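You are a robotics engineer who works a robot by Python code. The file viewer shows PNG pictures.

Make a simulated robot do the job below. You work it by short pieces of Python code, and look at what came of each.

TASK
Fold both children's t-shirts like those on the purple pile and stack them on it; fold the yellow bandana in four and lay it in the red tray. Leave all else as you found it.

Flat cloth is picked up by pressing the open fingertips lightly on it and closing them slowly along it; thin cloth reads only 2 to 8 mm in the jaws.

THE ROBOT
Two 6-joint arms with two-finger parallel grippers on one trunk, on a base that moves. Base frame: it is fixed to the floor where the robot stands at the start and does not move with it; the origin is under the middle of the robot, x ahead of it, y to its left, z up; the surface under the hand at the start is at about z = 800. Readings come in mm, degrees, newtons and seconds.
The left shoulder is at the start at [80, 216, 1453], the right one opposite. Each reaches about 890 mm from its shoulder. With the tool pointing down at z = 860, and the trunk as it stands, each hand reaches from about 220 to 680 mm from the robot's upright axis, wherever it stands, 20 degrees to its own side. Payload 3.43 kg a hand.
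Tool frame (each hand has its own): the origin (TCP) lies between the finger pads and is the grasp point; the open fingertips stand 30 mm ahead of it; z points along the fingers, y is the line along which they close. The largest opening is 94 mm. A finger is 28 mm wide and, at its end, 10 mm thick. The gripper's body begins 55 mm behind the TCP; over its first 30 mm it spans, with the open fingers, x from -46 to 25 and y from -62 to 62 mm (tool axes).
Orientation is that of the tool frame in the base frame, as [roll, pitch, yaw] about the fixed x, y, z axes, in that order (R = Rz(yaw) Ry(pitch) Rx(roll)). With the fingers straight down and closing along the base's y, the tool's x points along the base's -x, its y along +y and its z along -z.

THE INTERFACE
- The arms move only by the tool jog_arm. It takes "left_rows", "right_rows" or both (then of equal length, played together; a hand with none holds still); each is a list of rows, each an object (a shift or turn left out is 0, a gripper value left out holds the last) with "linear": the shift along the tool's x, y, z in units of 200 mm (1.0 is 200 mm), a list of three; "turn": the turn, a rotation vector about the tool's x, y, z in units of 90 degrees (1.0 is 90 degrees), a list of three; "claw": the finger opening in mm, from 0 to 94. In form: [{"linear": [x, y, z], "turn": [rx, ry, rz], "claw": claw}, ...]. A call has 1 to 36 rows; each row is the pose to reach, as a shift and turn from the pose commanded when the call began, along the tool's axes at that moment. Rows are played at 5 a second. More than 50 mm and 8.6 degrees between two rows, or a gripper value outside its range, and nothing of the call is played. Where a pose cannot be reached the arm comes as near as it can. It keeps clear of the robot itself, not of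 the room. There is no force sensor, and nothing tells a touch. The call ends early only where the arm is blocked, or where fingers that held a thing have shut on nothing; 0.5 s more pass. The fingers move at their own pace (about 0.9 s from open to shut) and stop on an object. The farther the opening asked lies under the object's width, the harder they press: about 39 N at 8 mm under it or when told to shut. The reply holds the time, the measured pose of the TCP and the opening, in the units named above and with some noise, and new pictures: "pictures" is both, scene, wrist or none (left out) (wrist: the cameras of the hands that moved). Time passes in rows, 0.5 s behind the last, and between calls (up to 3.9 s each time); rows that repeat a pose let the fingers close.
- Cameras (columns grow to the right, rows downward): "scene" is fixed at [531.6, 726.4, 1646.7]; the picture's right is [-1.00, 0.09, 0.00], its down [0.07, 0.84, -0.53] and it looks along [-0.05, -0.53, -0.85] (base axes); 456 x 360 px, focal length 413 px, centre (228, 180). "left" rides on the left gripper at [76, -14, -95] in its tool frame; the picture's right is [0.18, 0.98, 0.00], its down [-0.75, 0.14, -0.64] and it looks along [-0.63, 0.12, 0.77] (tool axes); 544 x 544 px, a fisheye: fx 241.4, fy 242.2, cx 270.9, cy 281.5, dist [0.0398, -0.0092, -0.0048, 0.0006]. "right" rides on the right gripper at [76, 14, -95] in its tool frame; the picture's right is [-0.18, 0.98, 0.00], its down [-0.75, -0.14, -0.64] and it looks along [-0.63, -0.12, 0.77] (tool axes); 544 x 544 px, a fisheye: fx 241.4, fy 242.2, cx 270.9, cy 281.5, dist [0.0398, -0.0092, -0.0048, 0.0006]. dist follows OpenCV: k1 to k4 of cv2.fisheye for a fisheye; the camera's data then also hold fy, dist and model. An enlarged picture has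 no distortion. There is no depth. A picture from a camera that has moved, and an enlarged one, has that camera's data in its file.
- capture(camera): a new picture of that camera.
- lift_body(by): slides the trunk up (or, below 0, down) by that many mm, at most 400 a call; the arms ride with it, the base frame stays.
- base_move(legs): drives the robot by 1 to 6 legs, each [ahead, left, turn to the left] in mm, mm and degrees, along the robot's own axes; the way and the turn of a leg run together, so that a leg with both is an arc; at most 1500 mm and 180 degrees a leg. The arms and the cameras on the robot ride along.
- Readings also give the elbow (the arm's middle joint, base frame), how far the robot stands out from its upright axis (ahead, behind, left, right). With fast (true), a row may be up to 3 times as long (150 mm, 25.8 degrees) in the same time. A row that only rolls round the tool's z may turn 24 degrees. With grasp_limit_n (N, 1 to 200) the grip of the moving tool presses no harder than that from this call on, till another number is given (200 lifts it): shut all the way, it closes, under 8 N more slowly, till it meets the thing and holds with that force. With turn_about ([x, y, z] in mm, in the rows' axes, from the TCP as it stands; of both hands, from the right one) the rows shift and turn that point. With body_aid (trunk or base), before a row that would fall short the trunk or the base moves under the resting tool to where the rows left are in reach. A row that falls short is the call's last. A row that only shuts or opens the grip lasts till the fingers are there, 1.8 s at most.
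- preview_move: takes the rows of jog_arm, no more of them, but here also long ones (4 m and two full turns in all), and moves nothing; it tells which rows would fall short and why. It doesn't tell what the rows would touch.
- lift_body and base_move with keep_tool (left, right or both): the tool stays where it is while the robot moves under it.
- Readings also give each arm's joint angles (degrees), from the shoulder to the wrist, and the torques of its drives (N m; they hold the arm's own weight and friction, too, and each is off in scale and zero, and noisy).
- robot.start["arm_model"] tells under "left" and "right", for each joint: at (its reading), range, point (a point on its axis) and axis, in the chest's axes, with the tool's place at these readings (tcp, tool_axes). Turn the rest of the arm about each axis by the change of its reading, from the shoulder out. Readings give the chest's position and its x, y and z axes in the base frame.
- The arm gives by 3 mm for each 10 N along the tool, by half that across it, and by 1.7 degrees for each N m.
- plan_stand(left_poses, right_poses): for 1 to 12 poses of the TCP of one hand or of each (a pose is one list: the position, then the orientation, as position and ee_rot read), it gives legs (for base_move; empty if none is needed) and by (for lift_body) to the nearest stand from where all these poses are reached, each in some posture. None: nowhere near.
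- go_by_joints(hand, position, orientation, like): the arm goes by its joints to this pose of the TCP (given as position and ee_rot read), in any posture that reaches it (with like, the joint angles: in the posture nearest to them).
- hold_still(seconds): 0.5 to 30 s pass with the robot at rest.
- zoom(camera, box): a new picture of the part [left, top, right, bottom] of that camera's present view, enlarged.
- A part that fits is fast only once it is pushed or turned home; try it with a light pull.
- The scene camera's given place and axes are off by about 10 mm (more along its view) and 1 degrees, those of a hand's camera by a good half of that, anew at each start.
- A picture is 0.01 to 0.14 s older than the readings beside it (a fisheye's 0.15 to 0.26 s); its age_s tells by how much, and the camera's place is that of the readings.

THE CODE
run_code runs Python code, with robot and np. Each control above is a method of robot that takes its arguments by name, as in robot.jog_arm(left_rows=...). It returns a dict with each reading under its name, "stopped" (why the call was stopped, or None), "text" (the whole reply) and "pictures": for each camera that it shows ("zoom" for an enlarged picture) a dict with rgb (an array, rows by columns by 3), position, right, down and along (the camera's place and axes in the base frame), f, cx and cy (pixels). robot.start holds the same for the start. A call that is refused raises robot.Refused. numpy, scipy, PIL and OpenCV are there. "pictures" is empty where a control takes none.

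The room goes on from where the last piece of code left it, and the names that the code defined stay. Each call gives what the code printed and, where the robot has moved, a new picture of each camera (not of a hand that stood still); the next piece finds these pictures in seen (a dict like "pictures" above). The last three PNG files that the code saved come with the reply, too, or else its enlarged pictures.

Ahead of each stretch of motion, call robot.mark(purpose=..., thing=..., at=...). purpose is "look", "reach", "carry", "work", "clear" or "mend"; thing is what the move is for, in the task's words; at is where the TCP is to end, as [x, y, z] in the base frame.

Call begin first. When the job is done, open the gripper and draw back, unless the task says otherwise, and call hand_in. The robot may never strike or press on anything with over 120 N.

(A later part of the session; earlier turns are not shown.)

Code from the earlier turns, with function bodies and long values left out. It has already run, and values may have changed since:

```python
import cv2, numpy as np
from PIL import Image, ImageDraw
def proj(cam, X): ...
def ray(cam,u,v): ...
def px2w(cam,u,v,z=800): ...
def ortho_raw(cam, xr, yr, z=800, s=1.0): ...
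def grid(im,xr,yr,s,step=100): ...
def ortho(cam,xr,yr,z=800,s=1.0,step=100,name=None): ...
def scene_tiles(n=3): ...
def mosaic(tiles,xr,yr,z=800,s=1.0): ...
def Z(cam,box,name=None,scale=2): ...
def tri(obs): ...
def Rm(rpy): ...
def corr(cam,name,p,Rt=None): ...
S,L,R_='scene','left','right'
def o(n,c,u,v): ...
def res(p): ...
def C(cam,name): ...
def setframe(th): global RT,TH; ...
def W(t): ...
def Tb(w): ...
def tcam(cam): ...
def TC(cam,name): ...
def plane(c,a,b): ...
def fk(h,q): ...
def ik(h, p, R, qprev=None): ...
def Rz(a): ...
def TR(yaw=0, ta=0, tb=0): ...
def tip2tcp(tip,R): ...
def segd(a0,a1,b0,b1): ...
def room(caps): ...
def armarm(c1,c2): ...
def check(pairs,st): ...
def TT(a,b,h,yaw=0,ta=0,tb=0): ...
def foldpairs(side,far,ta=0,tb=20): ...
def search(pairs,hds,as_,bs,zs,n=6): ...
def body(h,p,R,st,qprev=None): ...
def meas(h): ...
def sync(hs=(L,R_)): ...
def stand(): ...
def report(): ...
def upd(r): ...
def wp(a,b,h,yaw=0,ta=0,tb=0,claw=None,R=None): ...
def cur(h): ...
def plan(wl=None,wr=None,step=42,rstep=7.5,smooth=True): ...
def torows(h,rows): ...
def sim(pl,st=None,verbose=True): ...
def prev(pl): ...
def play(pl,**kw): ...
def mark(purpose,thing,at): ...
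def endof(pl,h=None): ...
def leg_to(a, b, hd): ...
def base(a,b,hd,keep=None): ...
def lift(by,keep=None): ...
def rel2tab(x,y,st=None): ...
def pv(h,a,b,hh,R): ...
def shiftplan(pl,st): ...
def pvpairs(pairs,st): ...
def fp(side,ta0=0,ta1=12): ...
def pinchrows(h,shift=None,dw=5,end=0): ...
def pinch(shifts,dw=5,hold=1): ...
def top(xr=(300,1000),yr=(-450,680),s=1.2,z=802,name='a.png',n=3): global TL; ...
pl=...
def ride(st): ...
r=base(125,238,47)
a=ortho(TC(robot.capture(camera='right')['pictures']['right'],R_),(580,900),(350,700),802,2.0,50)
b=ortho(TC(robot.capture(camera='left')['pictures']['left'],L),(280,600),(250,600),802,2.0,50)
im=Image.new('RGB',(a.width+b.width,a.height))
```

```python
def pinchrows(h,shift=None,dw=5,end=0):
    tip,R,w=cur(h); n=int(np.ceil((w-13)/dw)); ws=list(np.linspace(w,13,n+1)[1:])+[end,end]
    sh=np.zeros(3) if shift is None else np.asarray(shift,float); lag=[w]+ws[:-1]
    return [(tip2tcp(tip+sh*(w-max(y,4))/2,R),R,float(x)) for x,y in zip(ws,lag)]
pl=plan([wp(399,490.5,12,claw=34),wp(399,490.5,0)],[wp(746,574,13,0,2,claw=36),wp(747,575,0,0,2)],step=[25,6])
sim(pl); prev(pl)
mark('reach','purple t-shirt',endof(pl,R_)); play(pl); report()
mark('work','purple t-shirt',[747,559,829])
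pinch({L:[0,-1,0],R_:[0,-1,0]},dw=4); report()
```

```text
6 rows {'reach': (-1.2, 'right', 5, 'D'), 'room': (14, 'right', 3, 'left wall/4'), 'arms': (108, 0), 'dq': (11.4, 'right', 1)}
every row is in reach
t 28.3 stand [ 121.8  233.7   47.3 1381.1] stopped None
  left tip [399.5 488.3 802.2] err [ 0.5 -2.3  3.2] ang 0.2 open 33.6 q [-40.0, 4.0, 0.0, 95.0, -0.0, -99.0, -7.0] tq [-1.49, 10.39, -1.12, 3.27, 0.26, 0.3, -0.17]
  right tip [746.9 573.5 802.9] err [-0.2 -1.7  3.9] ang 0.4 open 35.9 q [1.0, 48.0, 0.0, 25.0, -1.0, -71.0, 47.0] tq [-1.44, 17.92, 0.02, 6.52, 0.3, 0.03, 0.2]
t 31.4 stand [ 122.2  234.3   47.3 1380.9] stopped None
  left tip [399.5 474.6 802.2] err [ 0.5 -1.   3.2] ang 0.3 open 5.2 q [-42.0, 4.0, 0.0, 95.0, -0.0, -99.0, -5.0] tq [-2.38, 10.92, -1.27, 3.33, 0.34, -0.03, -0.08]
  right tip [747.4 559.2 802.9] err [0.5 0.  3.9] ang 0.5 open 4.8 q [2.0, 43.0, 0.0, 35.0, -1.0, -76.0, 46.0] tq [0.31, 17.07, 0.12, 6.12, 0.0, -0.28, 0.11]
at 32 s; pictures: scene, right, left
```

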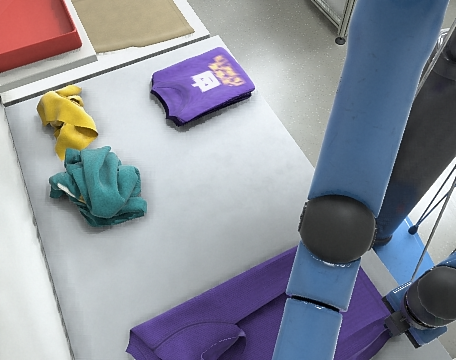

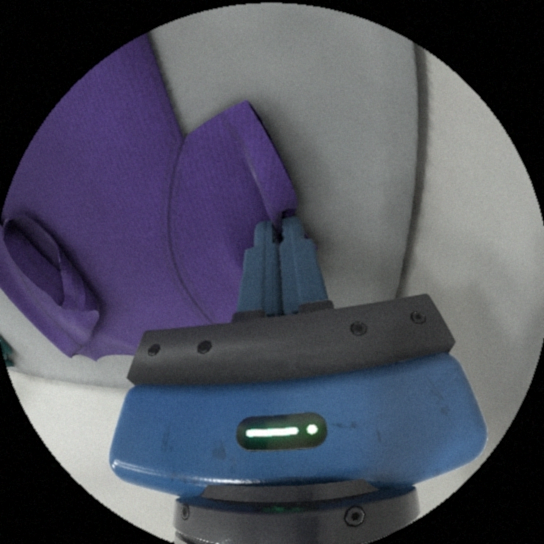

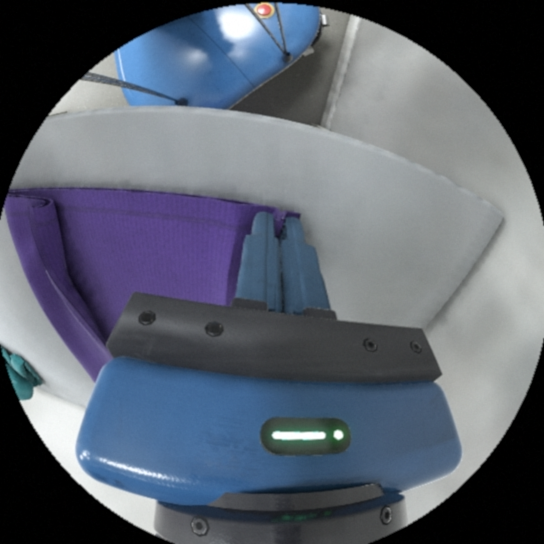

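```python
pl=plan([wp(399,466,18),wp(399,453,32),wp(399,432,41),wp(399,408,33),wp(399,393,14)],
        [wp(747,540,45,0,5),wp(747,497,90,0,8),wp(747,432,112,0,12),wp(747,360,84,0,9),wp(747,314,24,0,3)],step=22)
sim(pl); prev(pl)
mark('work','purple t-shirt',endof(pl,R_)); play(pl); report()
def handtop(specs,name='a.png',s=2.0,z=805):
    ims=[ortho(TC(robot.capture(camera=h)['pictures'][h],h),xr,yr,z,s,50) for h,xr,yr in specs]
    im=Image.new('RGB',(sum(i.width for i in ims),max(i.height for i in ims))); x=0
    for i in ims: im.paste(i,(x,0)); x+=i.width
    im.save(name)
handtop([(R_,(580,900),(180,530)),(L,(280,600),(180,530))])
```

```text
18 rows {'reach': (5.8, 'left', 17, 'j1'), 'room': (34, 'right', 0, 'left wall/4'), 'arms': (95, 4), 'dq': (8.1, 'right', 1)}
every row is in reach
t 36.4 stand [ 123.3  234.7   47.3 1380.9] stopped None
  left tip [399.6 391.6 813.2] err [ 0.6 -1.5  0.2] ang 0.2 open 5.2 q [-55.0, 4.0, 0.0, 97.0, -0.0, -101.0, 7.0] tq [-1.75, 13.11, -1.05, 5.05, 0.07, 0.05, -0.16]
  right tip [746.5 312.7 823.4] err [-0.6 -1.5  0.4] ang 0.3 open 4.4 q [25.0, 12.0, 0.0, 89.0, -1.0, -98.0, 22.0] tq [-0.46, 13.09, 0.17, 8.93, 0.13, -0.09, 0.19]
at 36 s; pictures: scene, right, left, a.png
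```

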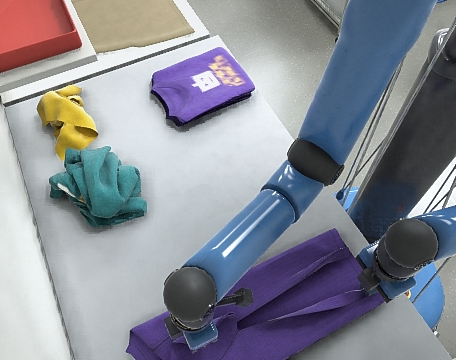

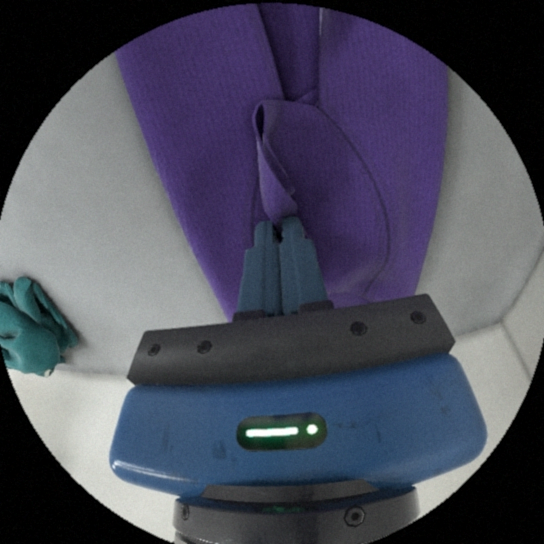

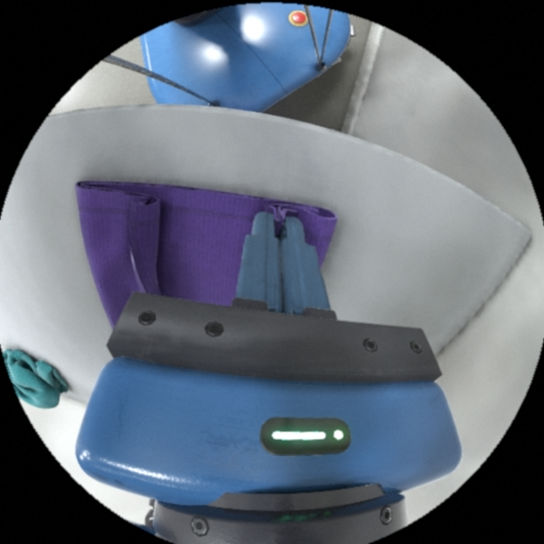

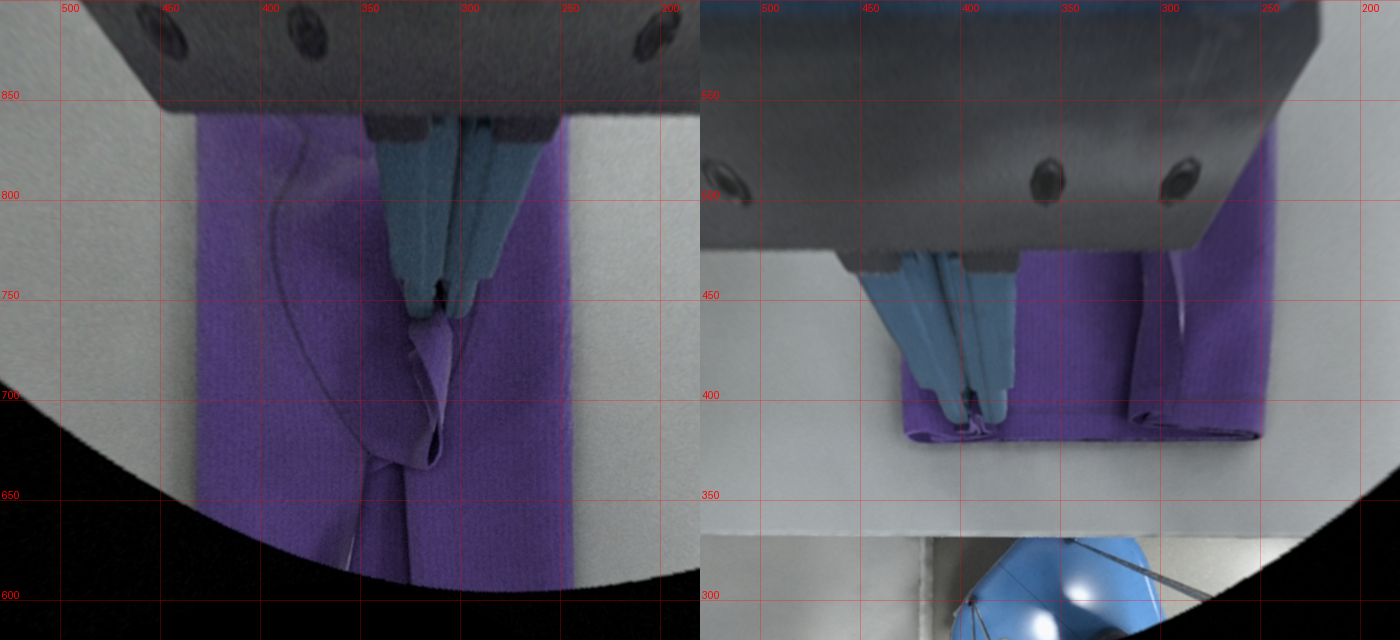

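```python
pl=plan([wp(399,389,13,claw=20),wp(399,378,13,claw=34),wp(399,362,15,claw=36),wp(402,372,48,-15),wp(408,395,62,-55),wp(410,408,62,-90)],
        [wp(747,310,23,0,3,claw=20),wp(747,299,22,0,3,claw=36),wp(747,274,22,0,3,claw=36),wp(735,266,58,10,2),wp(600,262,66,52),wp(470,264,62,90)],step=[4,6,13,35,45,45],rstep=8.3)
sim(pl); prev(pl)
def halfpairs(pull=60,ta=10):
    e=820-pull; f=626-pull
    pts=[(404,0,0),(420-pull,15,0),(450-pull,70,12),(f-40,170,30),(f+70,150,28),(e,22,ta)]
    return [(TT(a,408,h,-90,t),TT(a,268,h,90,t)) for a,h,t in pts]
for st in((115,295,0,1381),(125,310,0,1381),(125,300,5,1381)):
    print(st,[check([p_],st)[0] for p_ in halfpairs()],check(halfpairs(),st),pvpairs(halfpairs(),st)[:300])
```

```text
19 rows {'reach': (1.2, 'left', 5, 'j1'), 'room': (110, 'left', 0, 'table/3'), 'arms': (54, 18), 'dq': (8.4, 'left', 7)}
left hand would fall short: row 5, 6, 7, 8 (row 5: the arm would meet the robot's body; short by 8.0 mm and 0.0 degrees; another posture of the arm reaches the last pose; with body_aid the robot looks for a place from which the rows are in reach)
(115, 295, 0, 1381) [np.float64(15.6), np.float64(11.2), np.float64(7.8), np.float64(9.0), np.float64(19.5), np.float64(32.8)] (np.float64(7.8), 11, 'left wall/1', 50) every row is in reach
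(125, 310, 0, 1381) [np.float64(16.0), np.float64(11.8), np.float64(8.2), np.float64(8.8), np.float64(19.2), np.float64(33.6)] (np.float64(8.2), -14, 'left wall/1', 50) every row is in reach
(125, 300, 5, 1381) [np.float64(16.4), np.float64(12.9), np.float64(8.9), np.float64(10.9), np.float64(18.3), np.float64(33.1)] (np.float64(8.9), 7, 'left wall/1', 50) every row is in reach
at 36 s; pictures: scene
```

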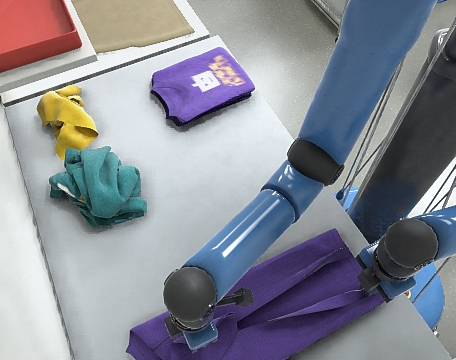

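```python
st=(120,265,0,1381); print(check(halfpairs(),st),pvpairs(halfpairs(),st)[:300])
pl=plan([wp(399,390,13,claw=20),wp(399,382,13,claw=34),wp(400,378,16,claw=36),wp(404,386,50,-15),wp(408,400,62,-55),wp(410,408,62,-90)],
        [wp(747,310,23,0,3,claw=20),wp(747,299,22,0,3,claw=36),wp(747,274,22,0,3,claw=36),wp(735,266,58,10,2),wp(600,262,66,52),wp(460,264,62,90)],step=[4,6,13,35,45,45],rstep=8.3)
sim(pl); t=robot.preview_move(**{h+'_rows':torows(h,pl[h]) for h in pl})['text']; print(t)
if 'every row' in t:
    mark('clear','purple t-shirt',endof(pl,R_)); play(pl); report()
    mark('reach','purple t-shirt',[410,408,890])
    r=base(120,265,0,'both'); print(r['text'][-60:]); report()
```

```text
(np.float64(2.9), 47, 'left wall/1', 50) every row is in reach
19 rows {'reach': (3.4, 'right', 13, 'j6'), 'room': (110, 'left', 0, 'table/3'), 'arms': (54, 18), 'dq': (8.2, 'left', 7)}
every row is in reach
t 40.7 stand [ 123.   234.2   47.3 1380.9] stopped None
  left tip [409.8 406.1 861.3] err [-0.3 -2.   0.3] ang 0.3 open 37.0 q [-52.0, 7.0, 0.0, 103.0, -0.0, -109.0, -85.0] tq [-1.69, 13.8, -1.33, 5.5, -0.05, 0.1, -0.11]
  right tip [460.  261.8 861.3] err [-0.1 -2.1  0.3] ang 0.3 open 36.3 q [4.0, -30.0, 0.0, 135.0, -0.0, -105.0, -47.0] tq [-0.44, 0.03, -0.32, 8.88, 0.23, -0.16, 0.07]
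.3506, -0.0001], [-0.3506, 0.9365, 0.0], [0.0001, 0.0, 1.0]]
t 47.9 stand [ 1.2000e+02  2.6570e+02 -5.0000e-01  1.3809e+03] stopped None
  left tip [410.7 404.3 861.1] err [0. 0. 0.] ang 0.0 open 37.0 q [-20.0, -20.0, 0.0, 129.0, 0.0, -109.0, -71.0] tq [-1.83, 2.51, -0.7, 5.3, -0.04, 0.16, -0.16]
  right tip [459.7 260.4 861.2] err [0. 0. 0.] ang 0.0 open 36.3 q [-39.0, -2.0, 0.0, 113.0, 0.0, -111.0, -51.0] tq [-0.54, 7.56, -0.01, 8.65, 0.21, -0.06, 0.18]
at 48 s; pictures: scene, right, left
```

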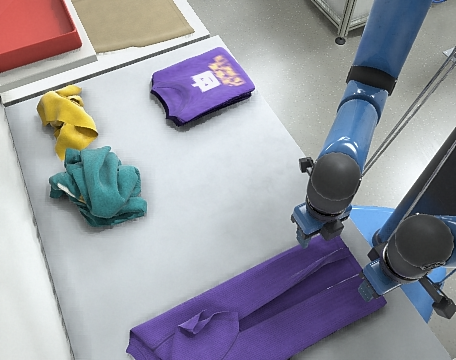

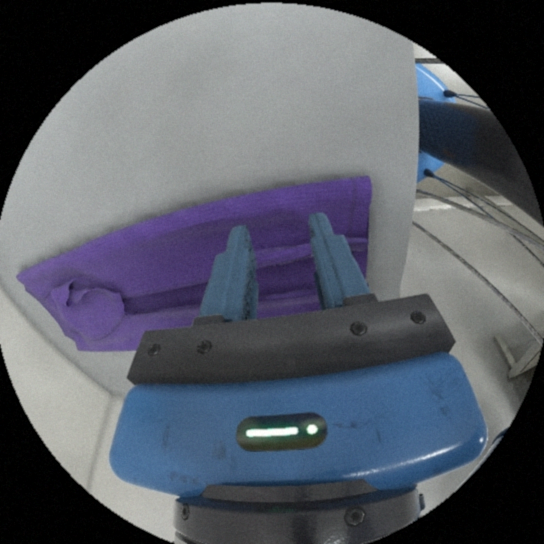

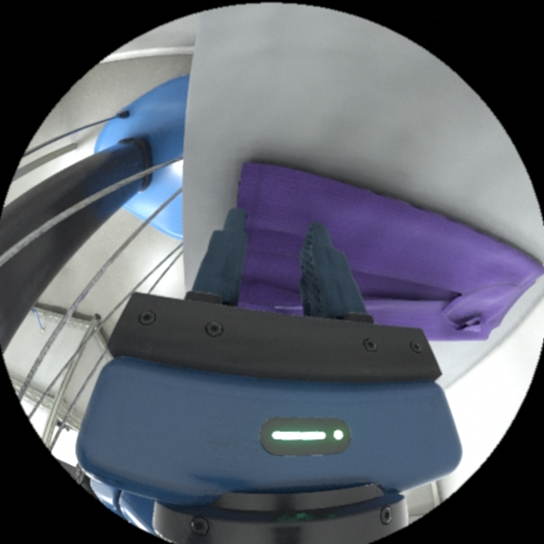

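```python
top((330,930),(150,550),1.8,806,'b.png')
handtop([(R_,(330,930),(180,500)),(L,(330,930),(180,500))],s=1.8,z=806)
Z('scene',[120,270,260,360],'c.png',2);
```

```text
at 48 s; pictures: b.png, a.png, c.png
```

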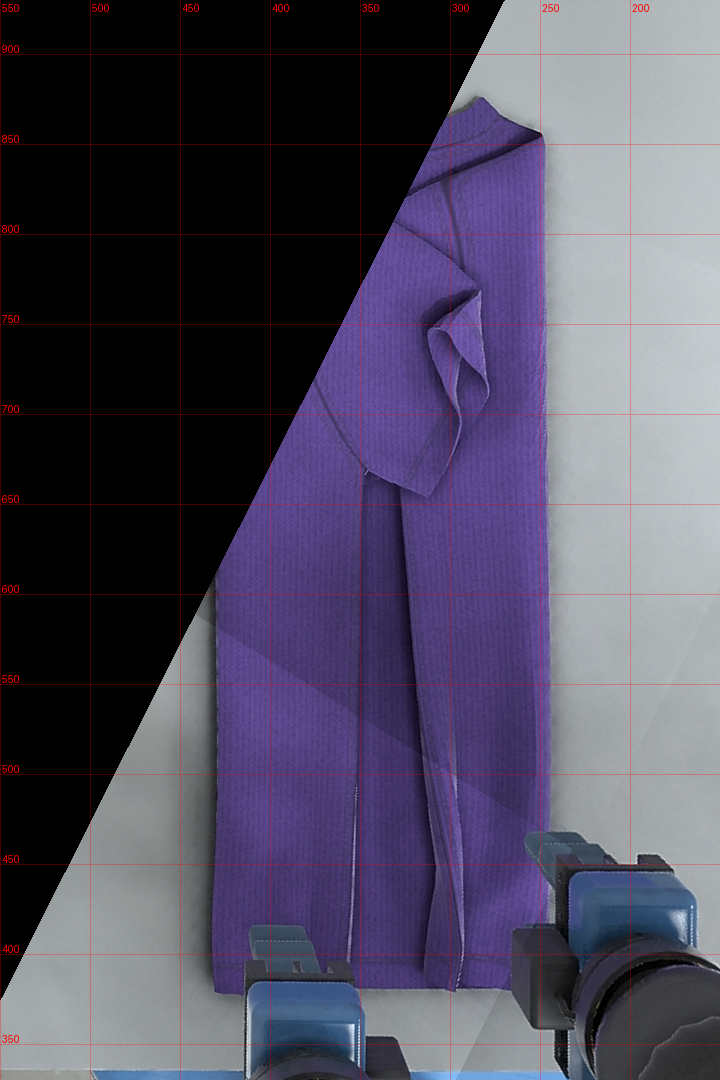

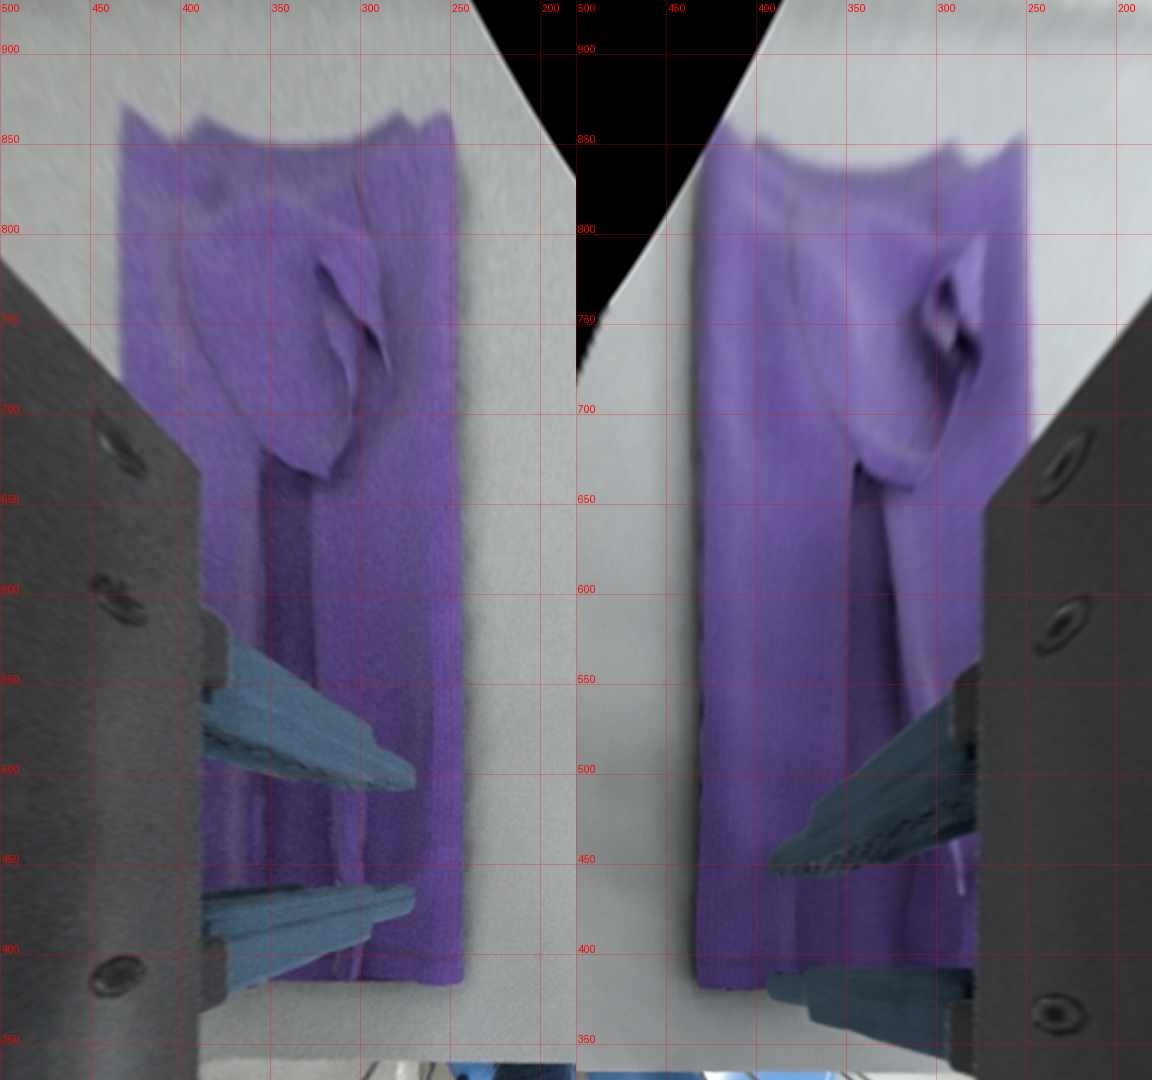

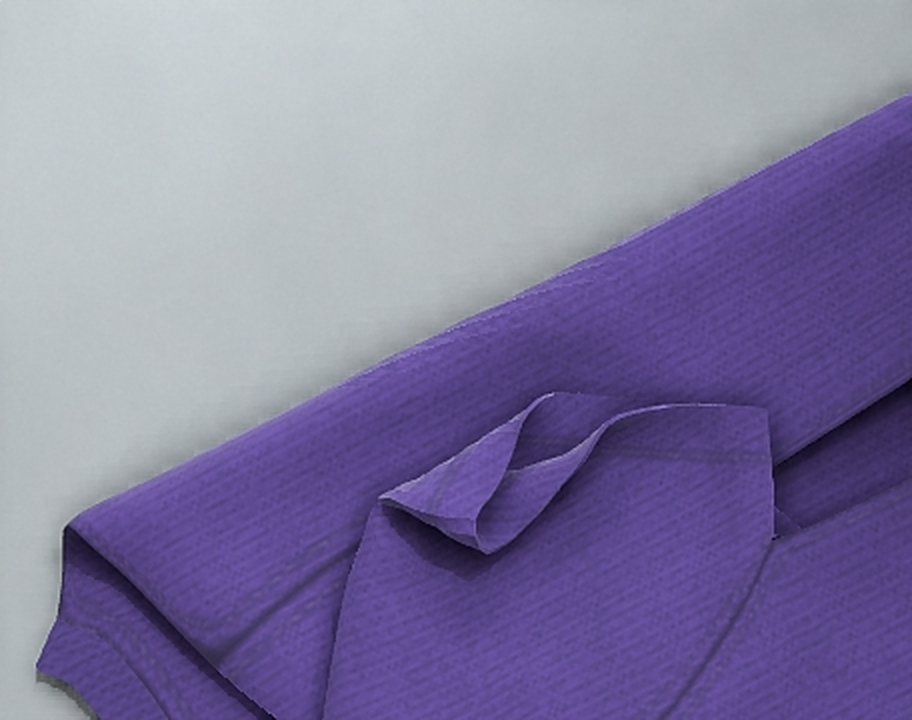

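```python
pl=plan([wp(407,409,15,-90,claw=38),wp(407,409,2,-90)],[wp(407,269,15,90,claw=38),wp(407,269,2,90)],step=[25,7])
sim(pl)
mark('reach','purple t-shirt',endof(pl,R_)); play(pl); report()
mark('work','purple t-shirt',[424,269,831])
pinch({L:[1,0,0],R_:[1,0,0]},dw=4); report()
pl=plan([wp(416,409,14,-90),wp(368,409,24,-90)],[wp(416,269,14,90),wp(368,269,24,90)],step=[10,18])
sim(pl); prev(pl); play(pl); report()
top((330,930),(150,550),1.8,806,'b.png')
```

```text
5 rows {'reach': (7.7, 'right', 0, 'j6'), 'room': (86, 'left', 4, 'left wall/1'), 'arms': (50, 2), 'dq': (3.0, 'left', 1)}
t 49.4 stand [ 1.1850e+02  2.6540e+02 -5.0000e-01  1.3813e+03] stopped None
  left tip [406.9 409.2 804.3] err [-0.2  0.3  3.3] ang 0.1 open 37.0 q [-18.0, -22.0, 0.0, 120.0, 0.0, -98.0, -71.0] tq [-2.48, 0.1, -1.03, 3.38, 0.23, 0.26, -0.1]
  right tip [407.  269.5 804.7] err [-0.1  0.4  3.7] ang 0.3 open 36.3 q [-47.0, -8.0, 0.0, 109.0, 0.0, -100.0, -44.0] tq [-0.89, 3.68, -0.15, 5.32, 0.26, 0.12, 0.18]
t 52.0 stand [ 1.1860e+02  2.6550e+02 -5.0000e-01  1.3809e+03] stopped None
  left tip [423.  408.9 804.5] err [-0.8  0.   3.5] ang 0.4 open 5.7 q [-17.0, -19.0, 0.0, 118.0, 0.0, -99.0, -72.0] tq [-1.51, 2.22, -1.09, 4.08, -0.19, 0.66, -0.13]
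  right tip [422.9 269.5 804.7] err [-1.1  0.5  3.7] ang 0.1 open 5.5 q [-45.0, -6.0, 0.0, 107.0, 0.0, -101.0, -46.0] tq [0.4, 4.82, -0.18, 5.55, -0.08, 0.31, 0.18]
5 rows {'reach': (7.5, 'right', 4, 'j1'), 'room': (66, 'left', 4, 'left wall/1'), 'arms': (50, 0), 'dq': (3.4, 'left', 4)}
every row is in reach
t 54.2 stand [ 1.1980e+02  2.6580e+02 -5.0000e-01  1.3809e+03] stopped None
  left tip [367.  408.9 823.3] err [-0.8 -0.   0.3] ang 0.2 open 5.2 q [-23.0, -28.0, 0.0, 127.0, 0.0, -99.0, -67.0] tq [-1.46, -0.51, -0.98, 5.56, 0.06, 0.02, -0.11]
  right tip [366.6 268.7 823.3] err [-1.4 -0.3  0.3] ang 0.1 open 5.0 q [-53.0, -12.0, 0.0, 116.0, 0.0, -104.0, -38.0] tq [-0.94, 4.65, -0.4, 9.24, 0.17, 0.0, 0.2]
at 54 s; pictures: scene, right, left, b.png
```

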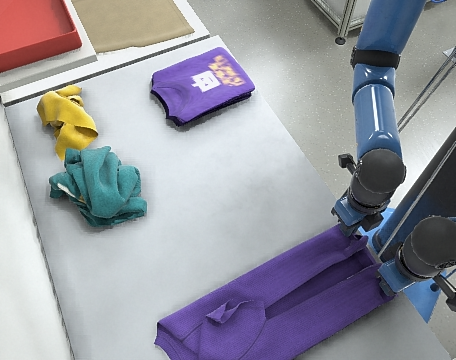

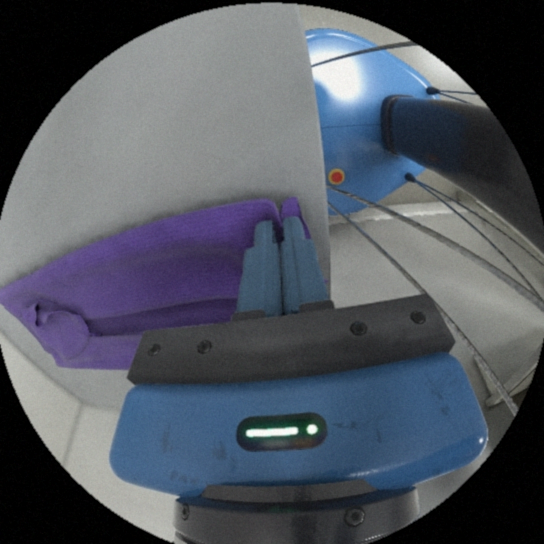

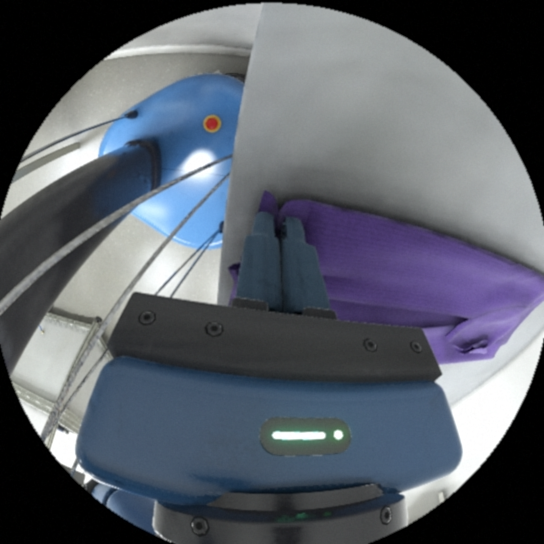

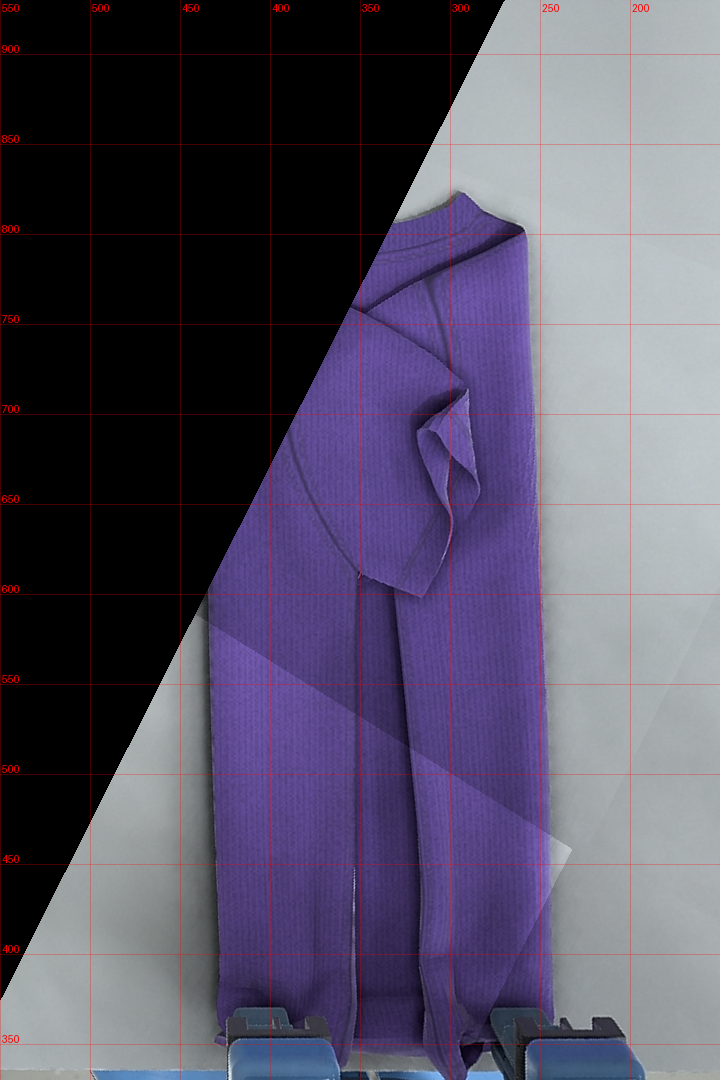

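```python
pts=[(420,0,85,14),(500,2,152,27),(573,4,186,33),(650,6,148,28),(720,8,82,16),(765,9,28,9)]
pl=plan([wp(a,409+db,h,-90,t) for a,db,h,t in pts],[wp(a,269+db,h,90,t) for a,db,h,t in pts],step=27)
sim(pl); prev(pl)
mark('work','purple t-shirt',endof(pl,R_)); play(pl); report()
top((450,930),(150,550),1.8,815,'b.png')
handtop([(R_,(500,900),(180,500)),(L,(500,900),(180,500))],s=1.8,z=812)
```

```text
21 rows {'reach': (6.1, 'left', 6, 'j4'), 'room': (64, 'left', 1, 'left wall/1'), 'arms': (50, 0), 'dq': (14.5, 'right', 20)}
every row is in reach
t 59.7 stand [ 1.1970e+02  2.6580e+02 -5.0000e-01  1.3809e+03] stopped None
  left tip [763.9 418.1 827.4] err [-1.1  0.1  0.4] ang 0.1 open 4.8 q [-6.0, 30.0, 0.0, 63.0, -1.0, -83.0, -83.0] tq [-1.5, 23.95, -1.17, 5.22, -0.09, 0.34, -0.12]
  right tip [764.9 278.1 826.6] err [-0.2  0.1 -0.4] ang 0.1 open 4.8 q [-24.0, 41.0, 0.0, 42.0, -4.0, -75.0, -66.0] tq [-0.62, 20.3, 0.15, 8.59, 0.01, 0.24, 0.17]
at 60 s; pictures: scene, right, left, b.png, a.png
```

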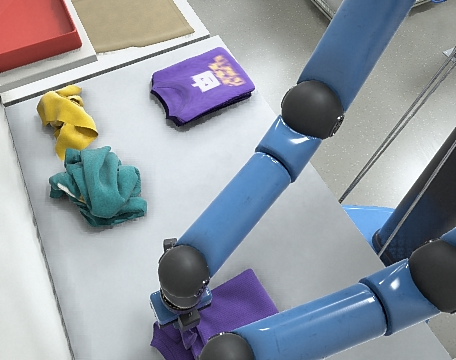

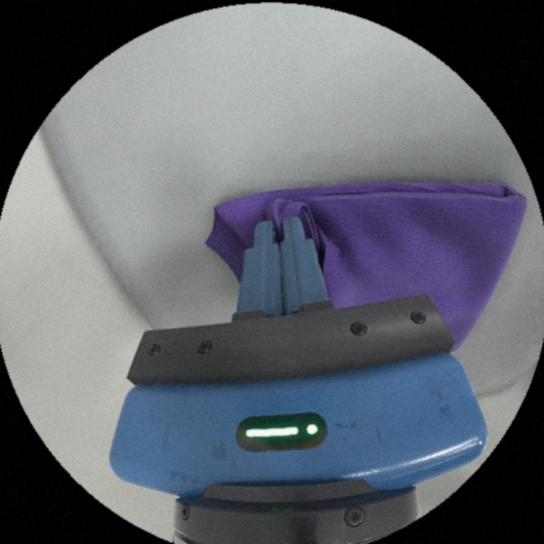

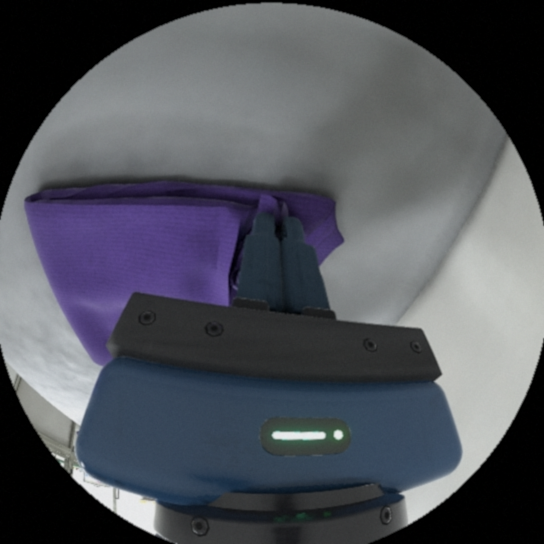

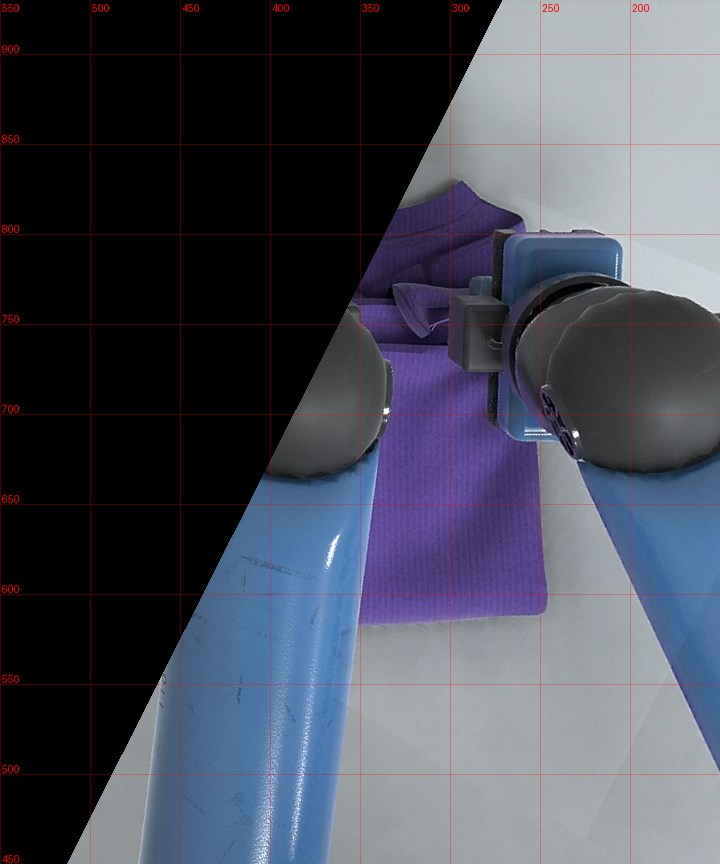

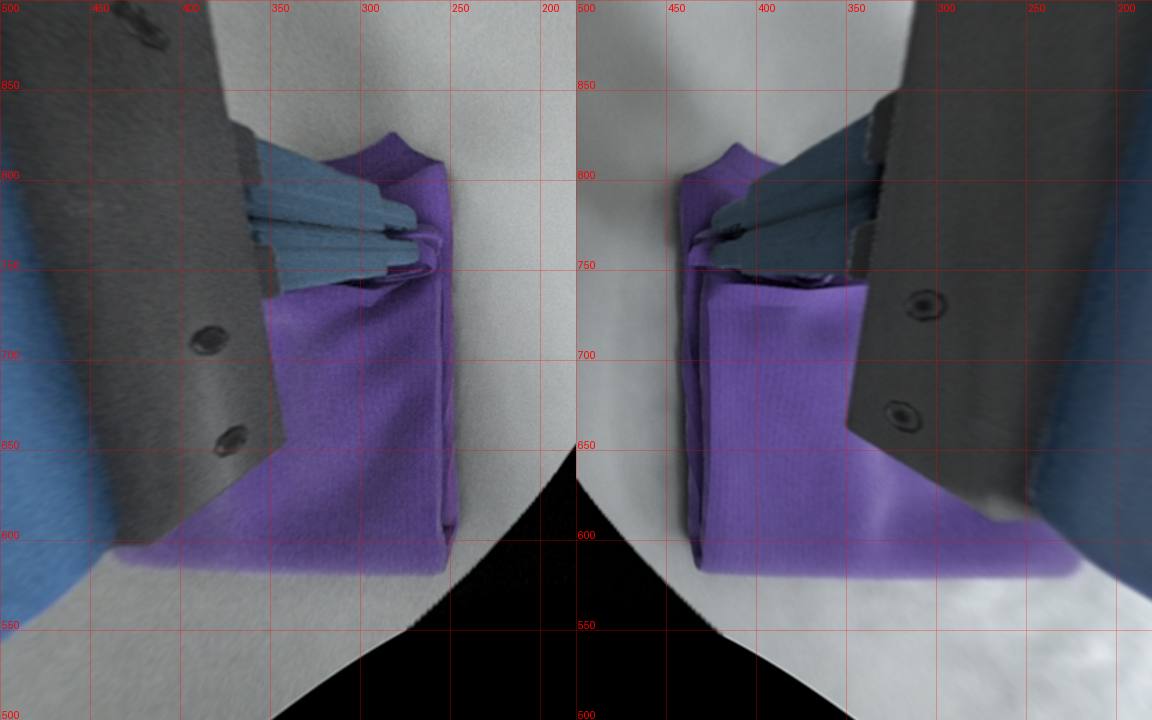

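```python
Z('right',[230,170,380,320],'a.png',1.5);Z('left',[180,160,330,310],'b.png',1.5);Z('scene',[140,300,226,360],'c.png',2);
```

```text
at 60 s; pictures: a.png, b.png, c.png
```

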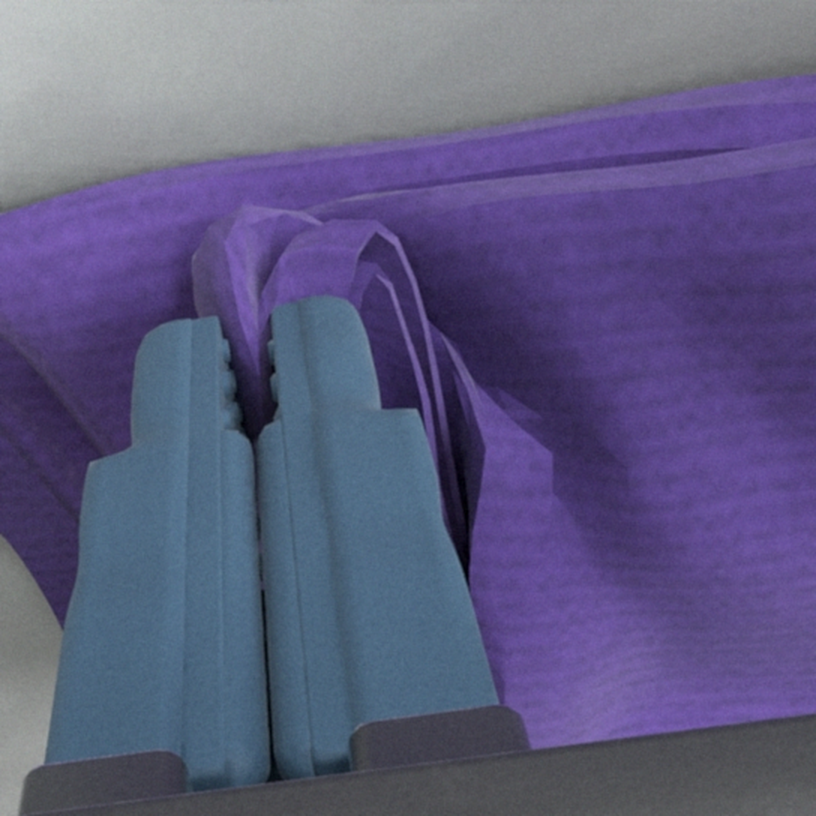

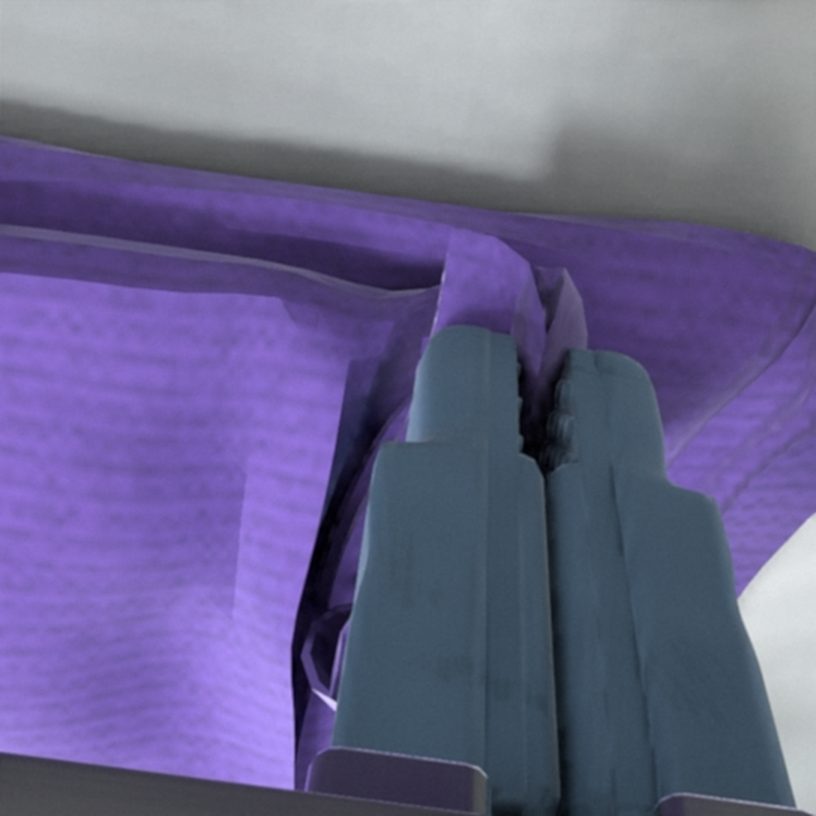

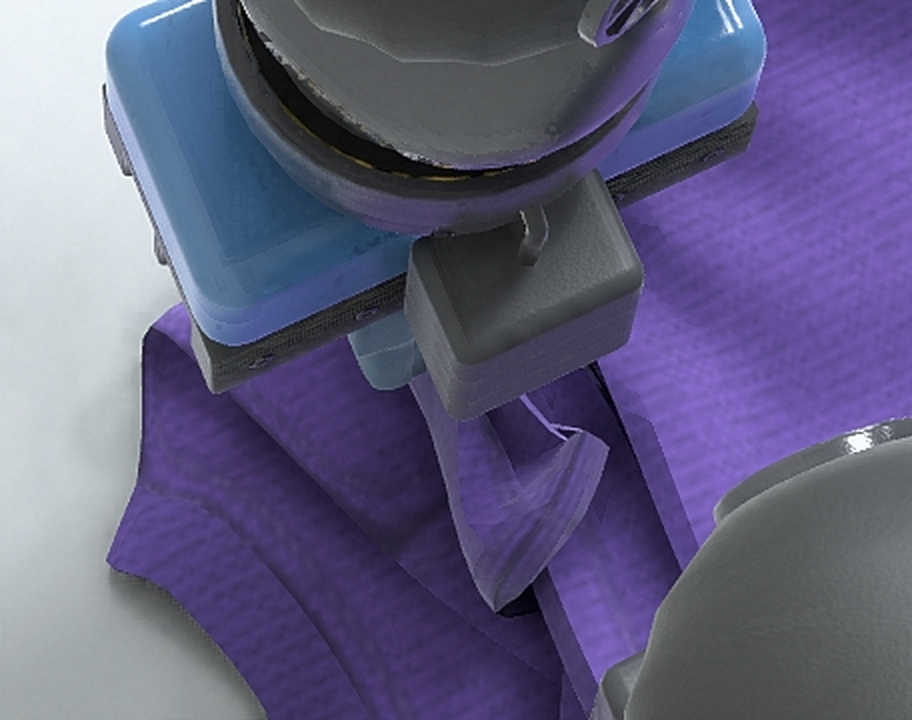

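```python
pl=plan([wp(767,418,25,-90,9,claw=18),wp(776,418,23,-90,10,claw=30),wp(796,418,22,-90,14,claw=32),wp(790,420,62,-90,17),wp(690,455,85,-80,14),wp(560,500,85,-70,8)],
        [wp(767,278,25,90,9,claw=18),wp(776,278,23,90,10,claw=30),wp(796,278,22,90,14,claw=32),wp(790,278,62,90,17),wp(700,295,75,90,9),wp(612,325,66,90,0,claw=46)],step=[4,6,12,35,45,45])
sim(pl); prev(pl)
mark('clear','purple t-shirt',endof(pl,R_)); play(pl); report()
top((450,930),(150,550),1.8,815,'b.png')
handtop([(R_,(500,900),(180,500)),(L,(500,900),(180,500))],s=1.8,z=812)
Z('scene',[140,270,256,360],'c.png',2);
```

```text
14 rows {'reach': (4.8, 'right', 4, 'D'), 'room': (50, 'left', 13, 'left wall/5'), 'arms': (50, 0), 'dq': (11.4, 'right', 5)}
every row is in reach
t 63.6 stand [ 1.2030e+02  2.6570e+02 -5.0000e-01  1.3809e+03] stopped None
  left tip [559.2 499.8 884.1] err [-0.7 -0.   0.1] ang 0.3 open 30.7 q [4.0, -2.0, 0.0, 117.0, 1.0, -107.0, -73.0] tq [-1.52, 11.47, -1.11, 5.42, 0.05, 0.3, -0.16]
  right tip [611.  325.6 865.1] err [-1.1  0.6  0.1] ang 0.2 open 45.8 q [-34.0, 23.0, 0.0, 80.0, -0.0, -103.0, -56.0] tq [-0.86, 15.5, 0.0, 8.81, 0.17, -0.15, 0.2]
at 64 s; pictures: scene, right, left, b.png, a.png, c.png
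```

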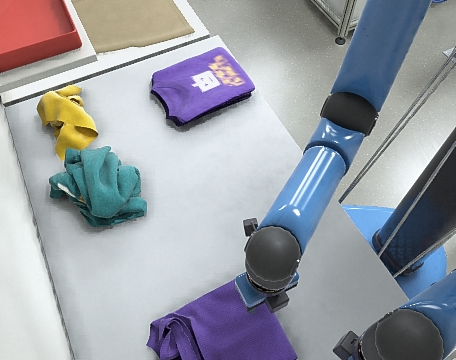

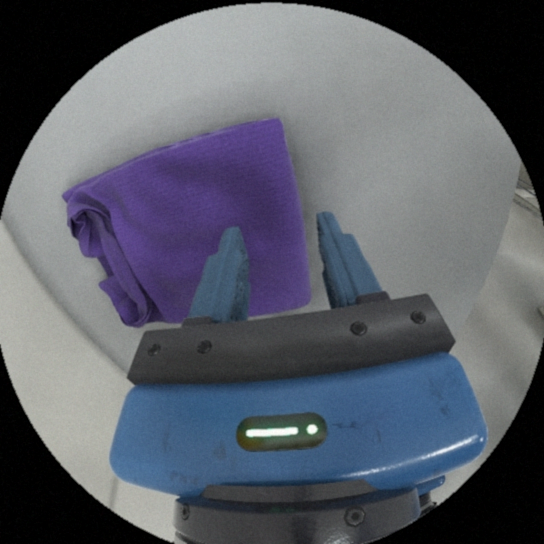

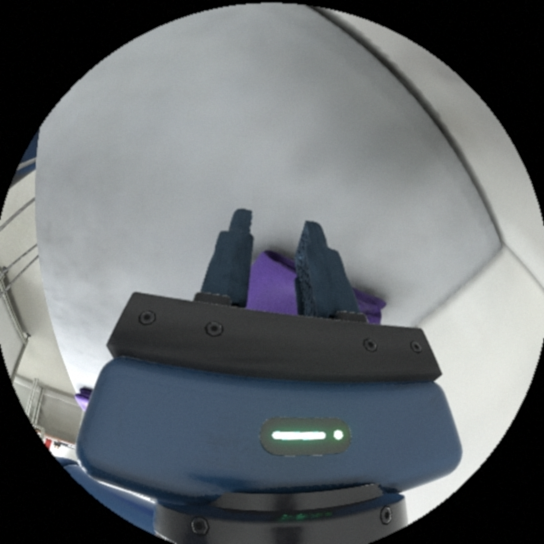

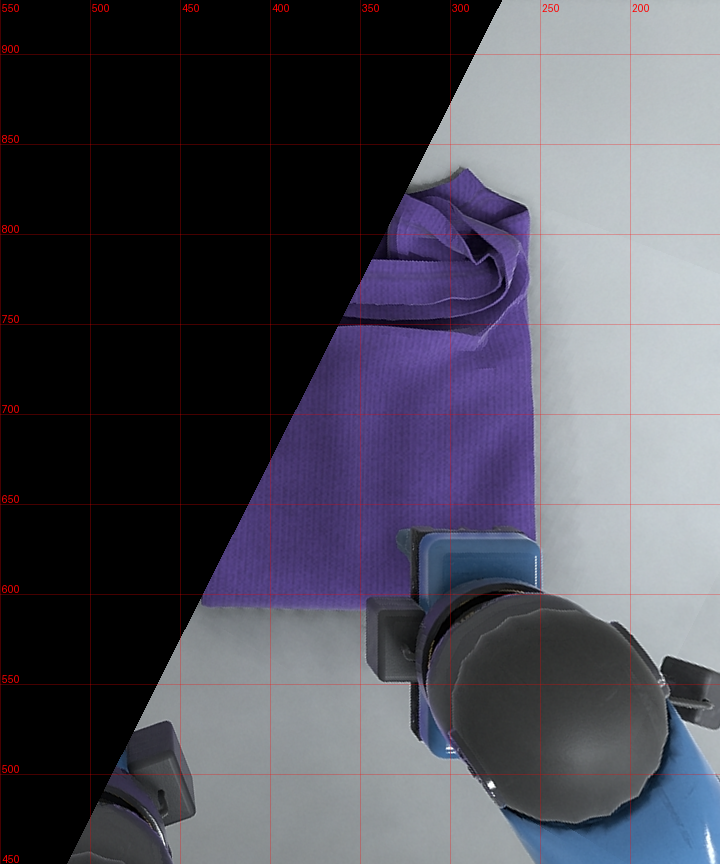

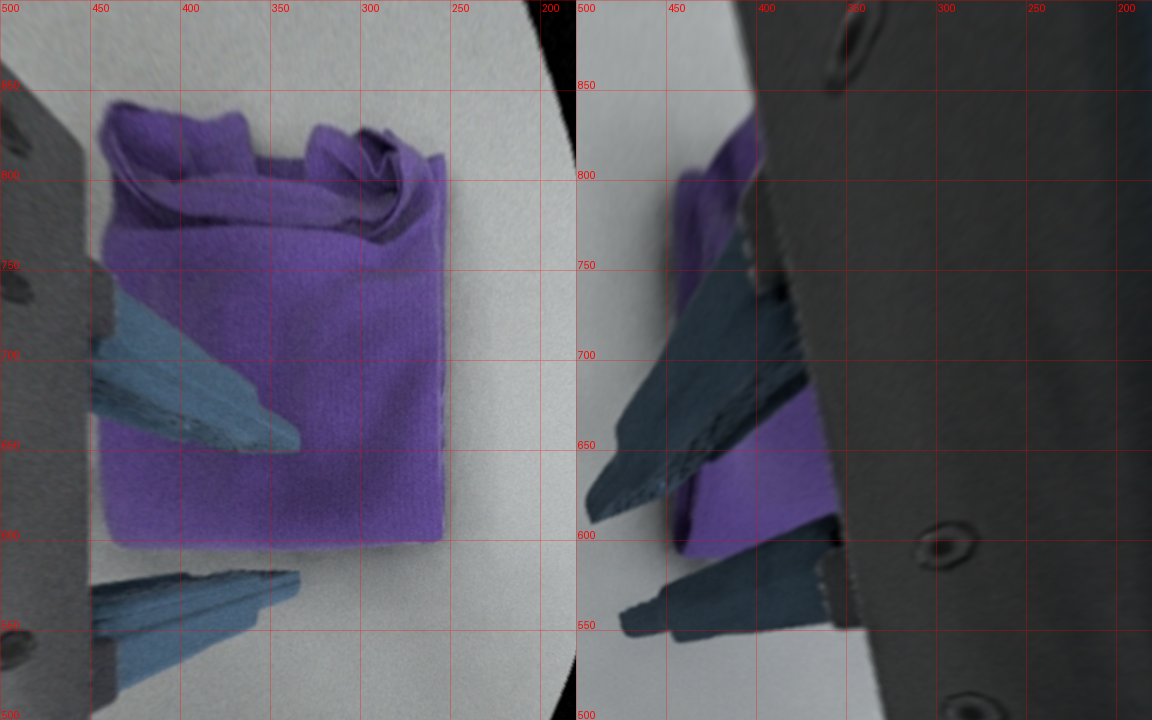

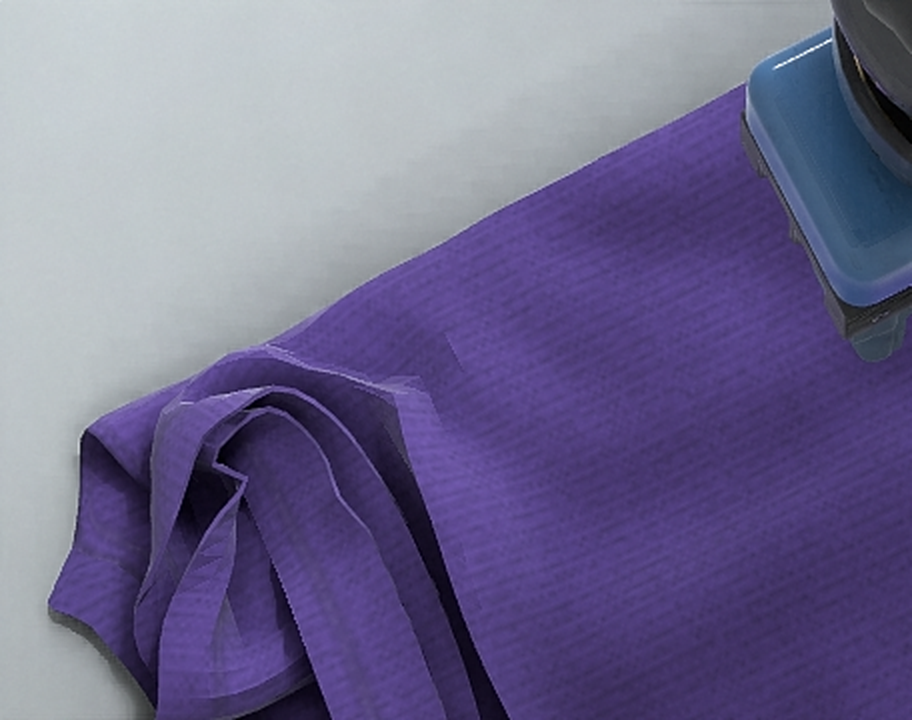

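```python
Z('right',[50,170,200,340],'a.png',1.5);Z('left',[300,250,420,350],'b.png',1.5);
```

```text
at 64 s; pictures: a.png, b.png
```

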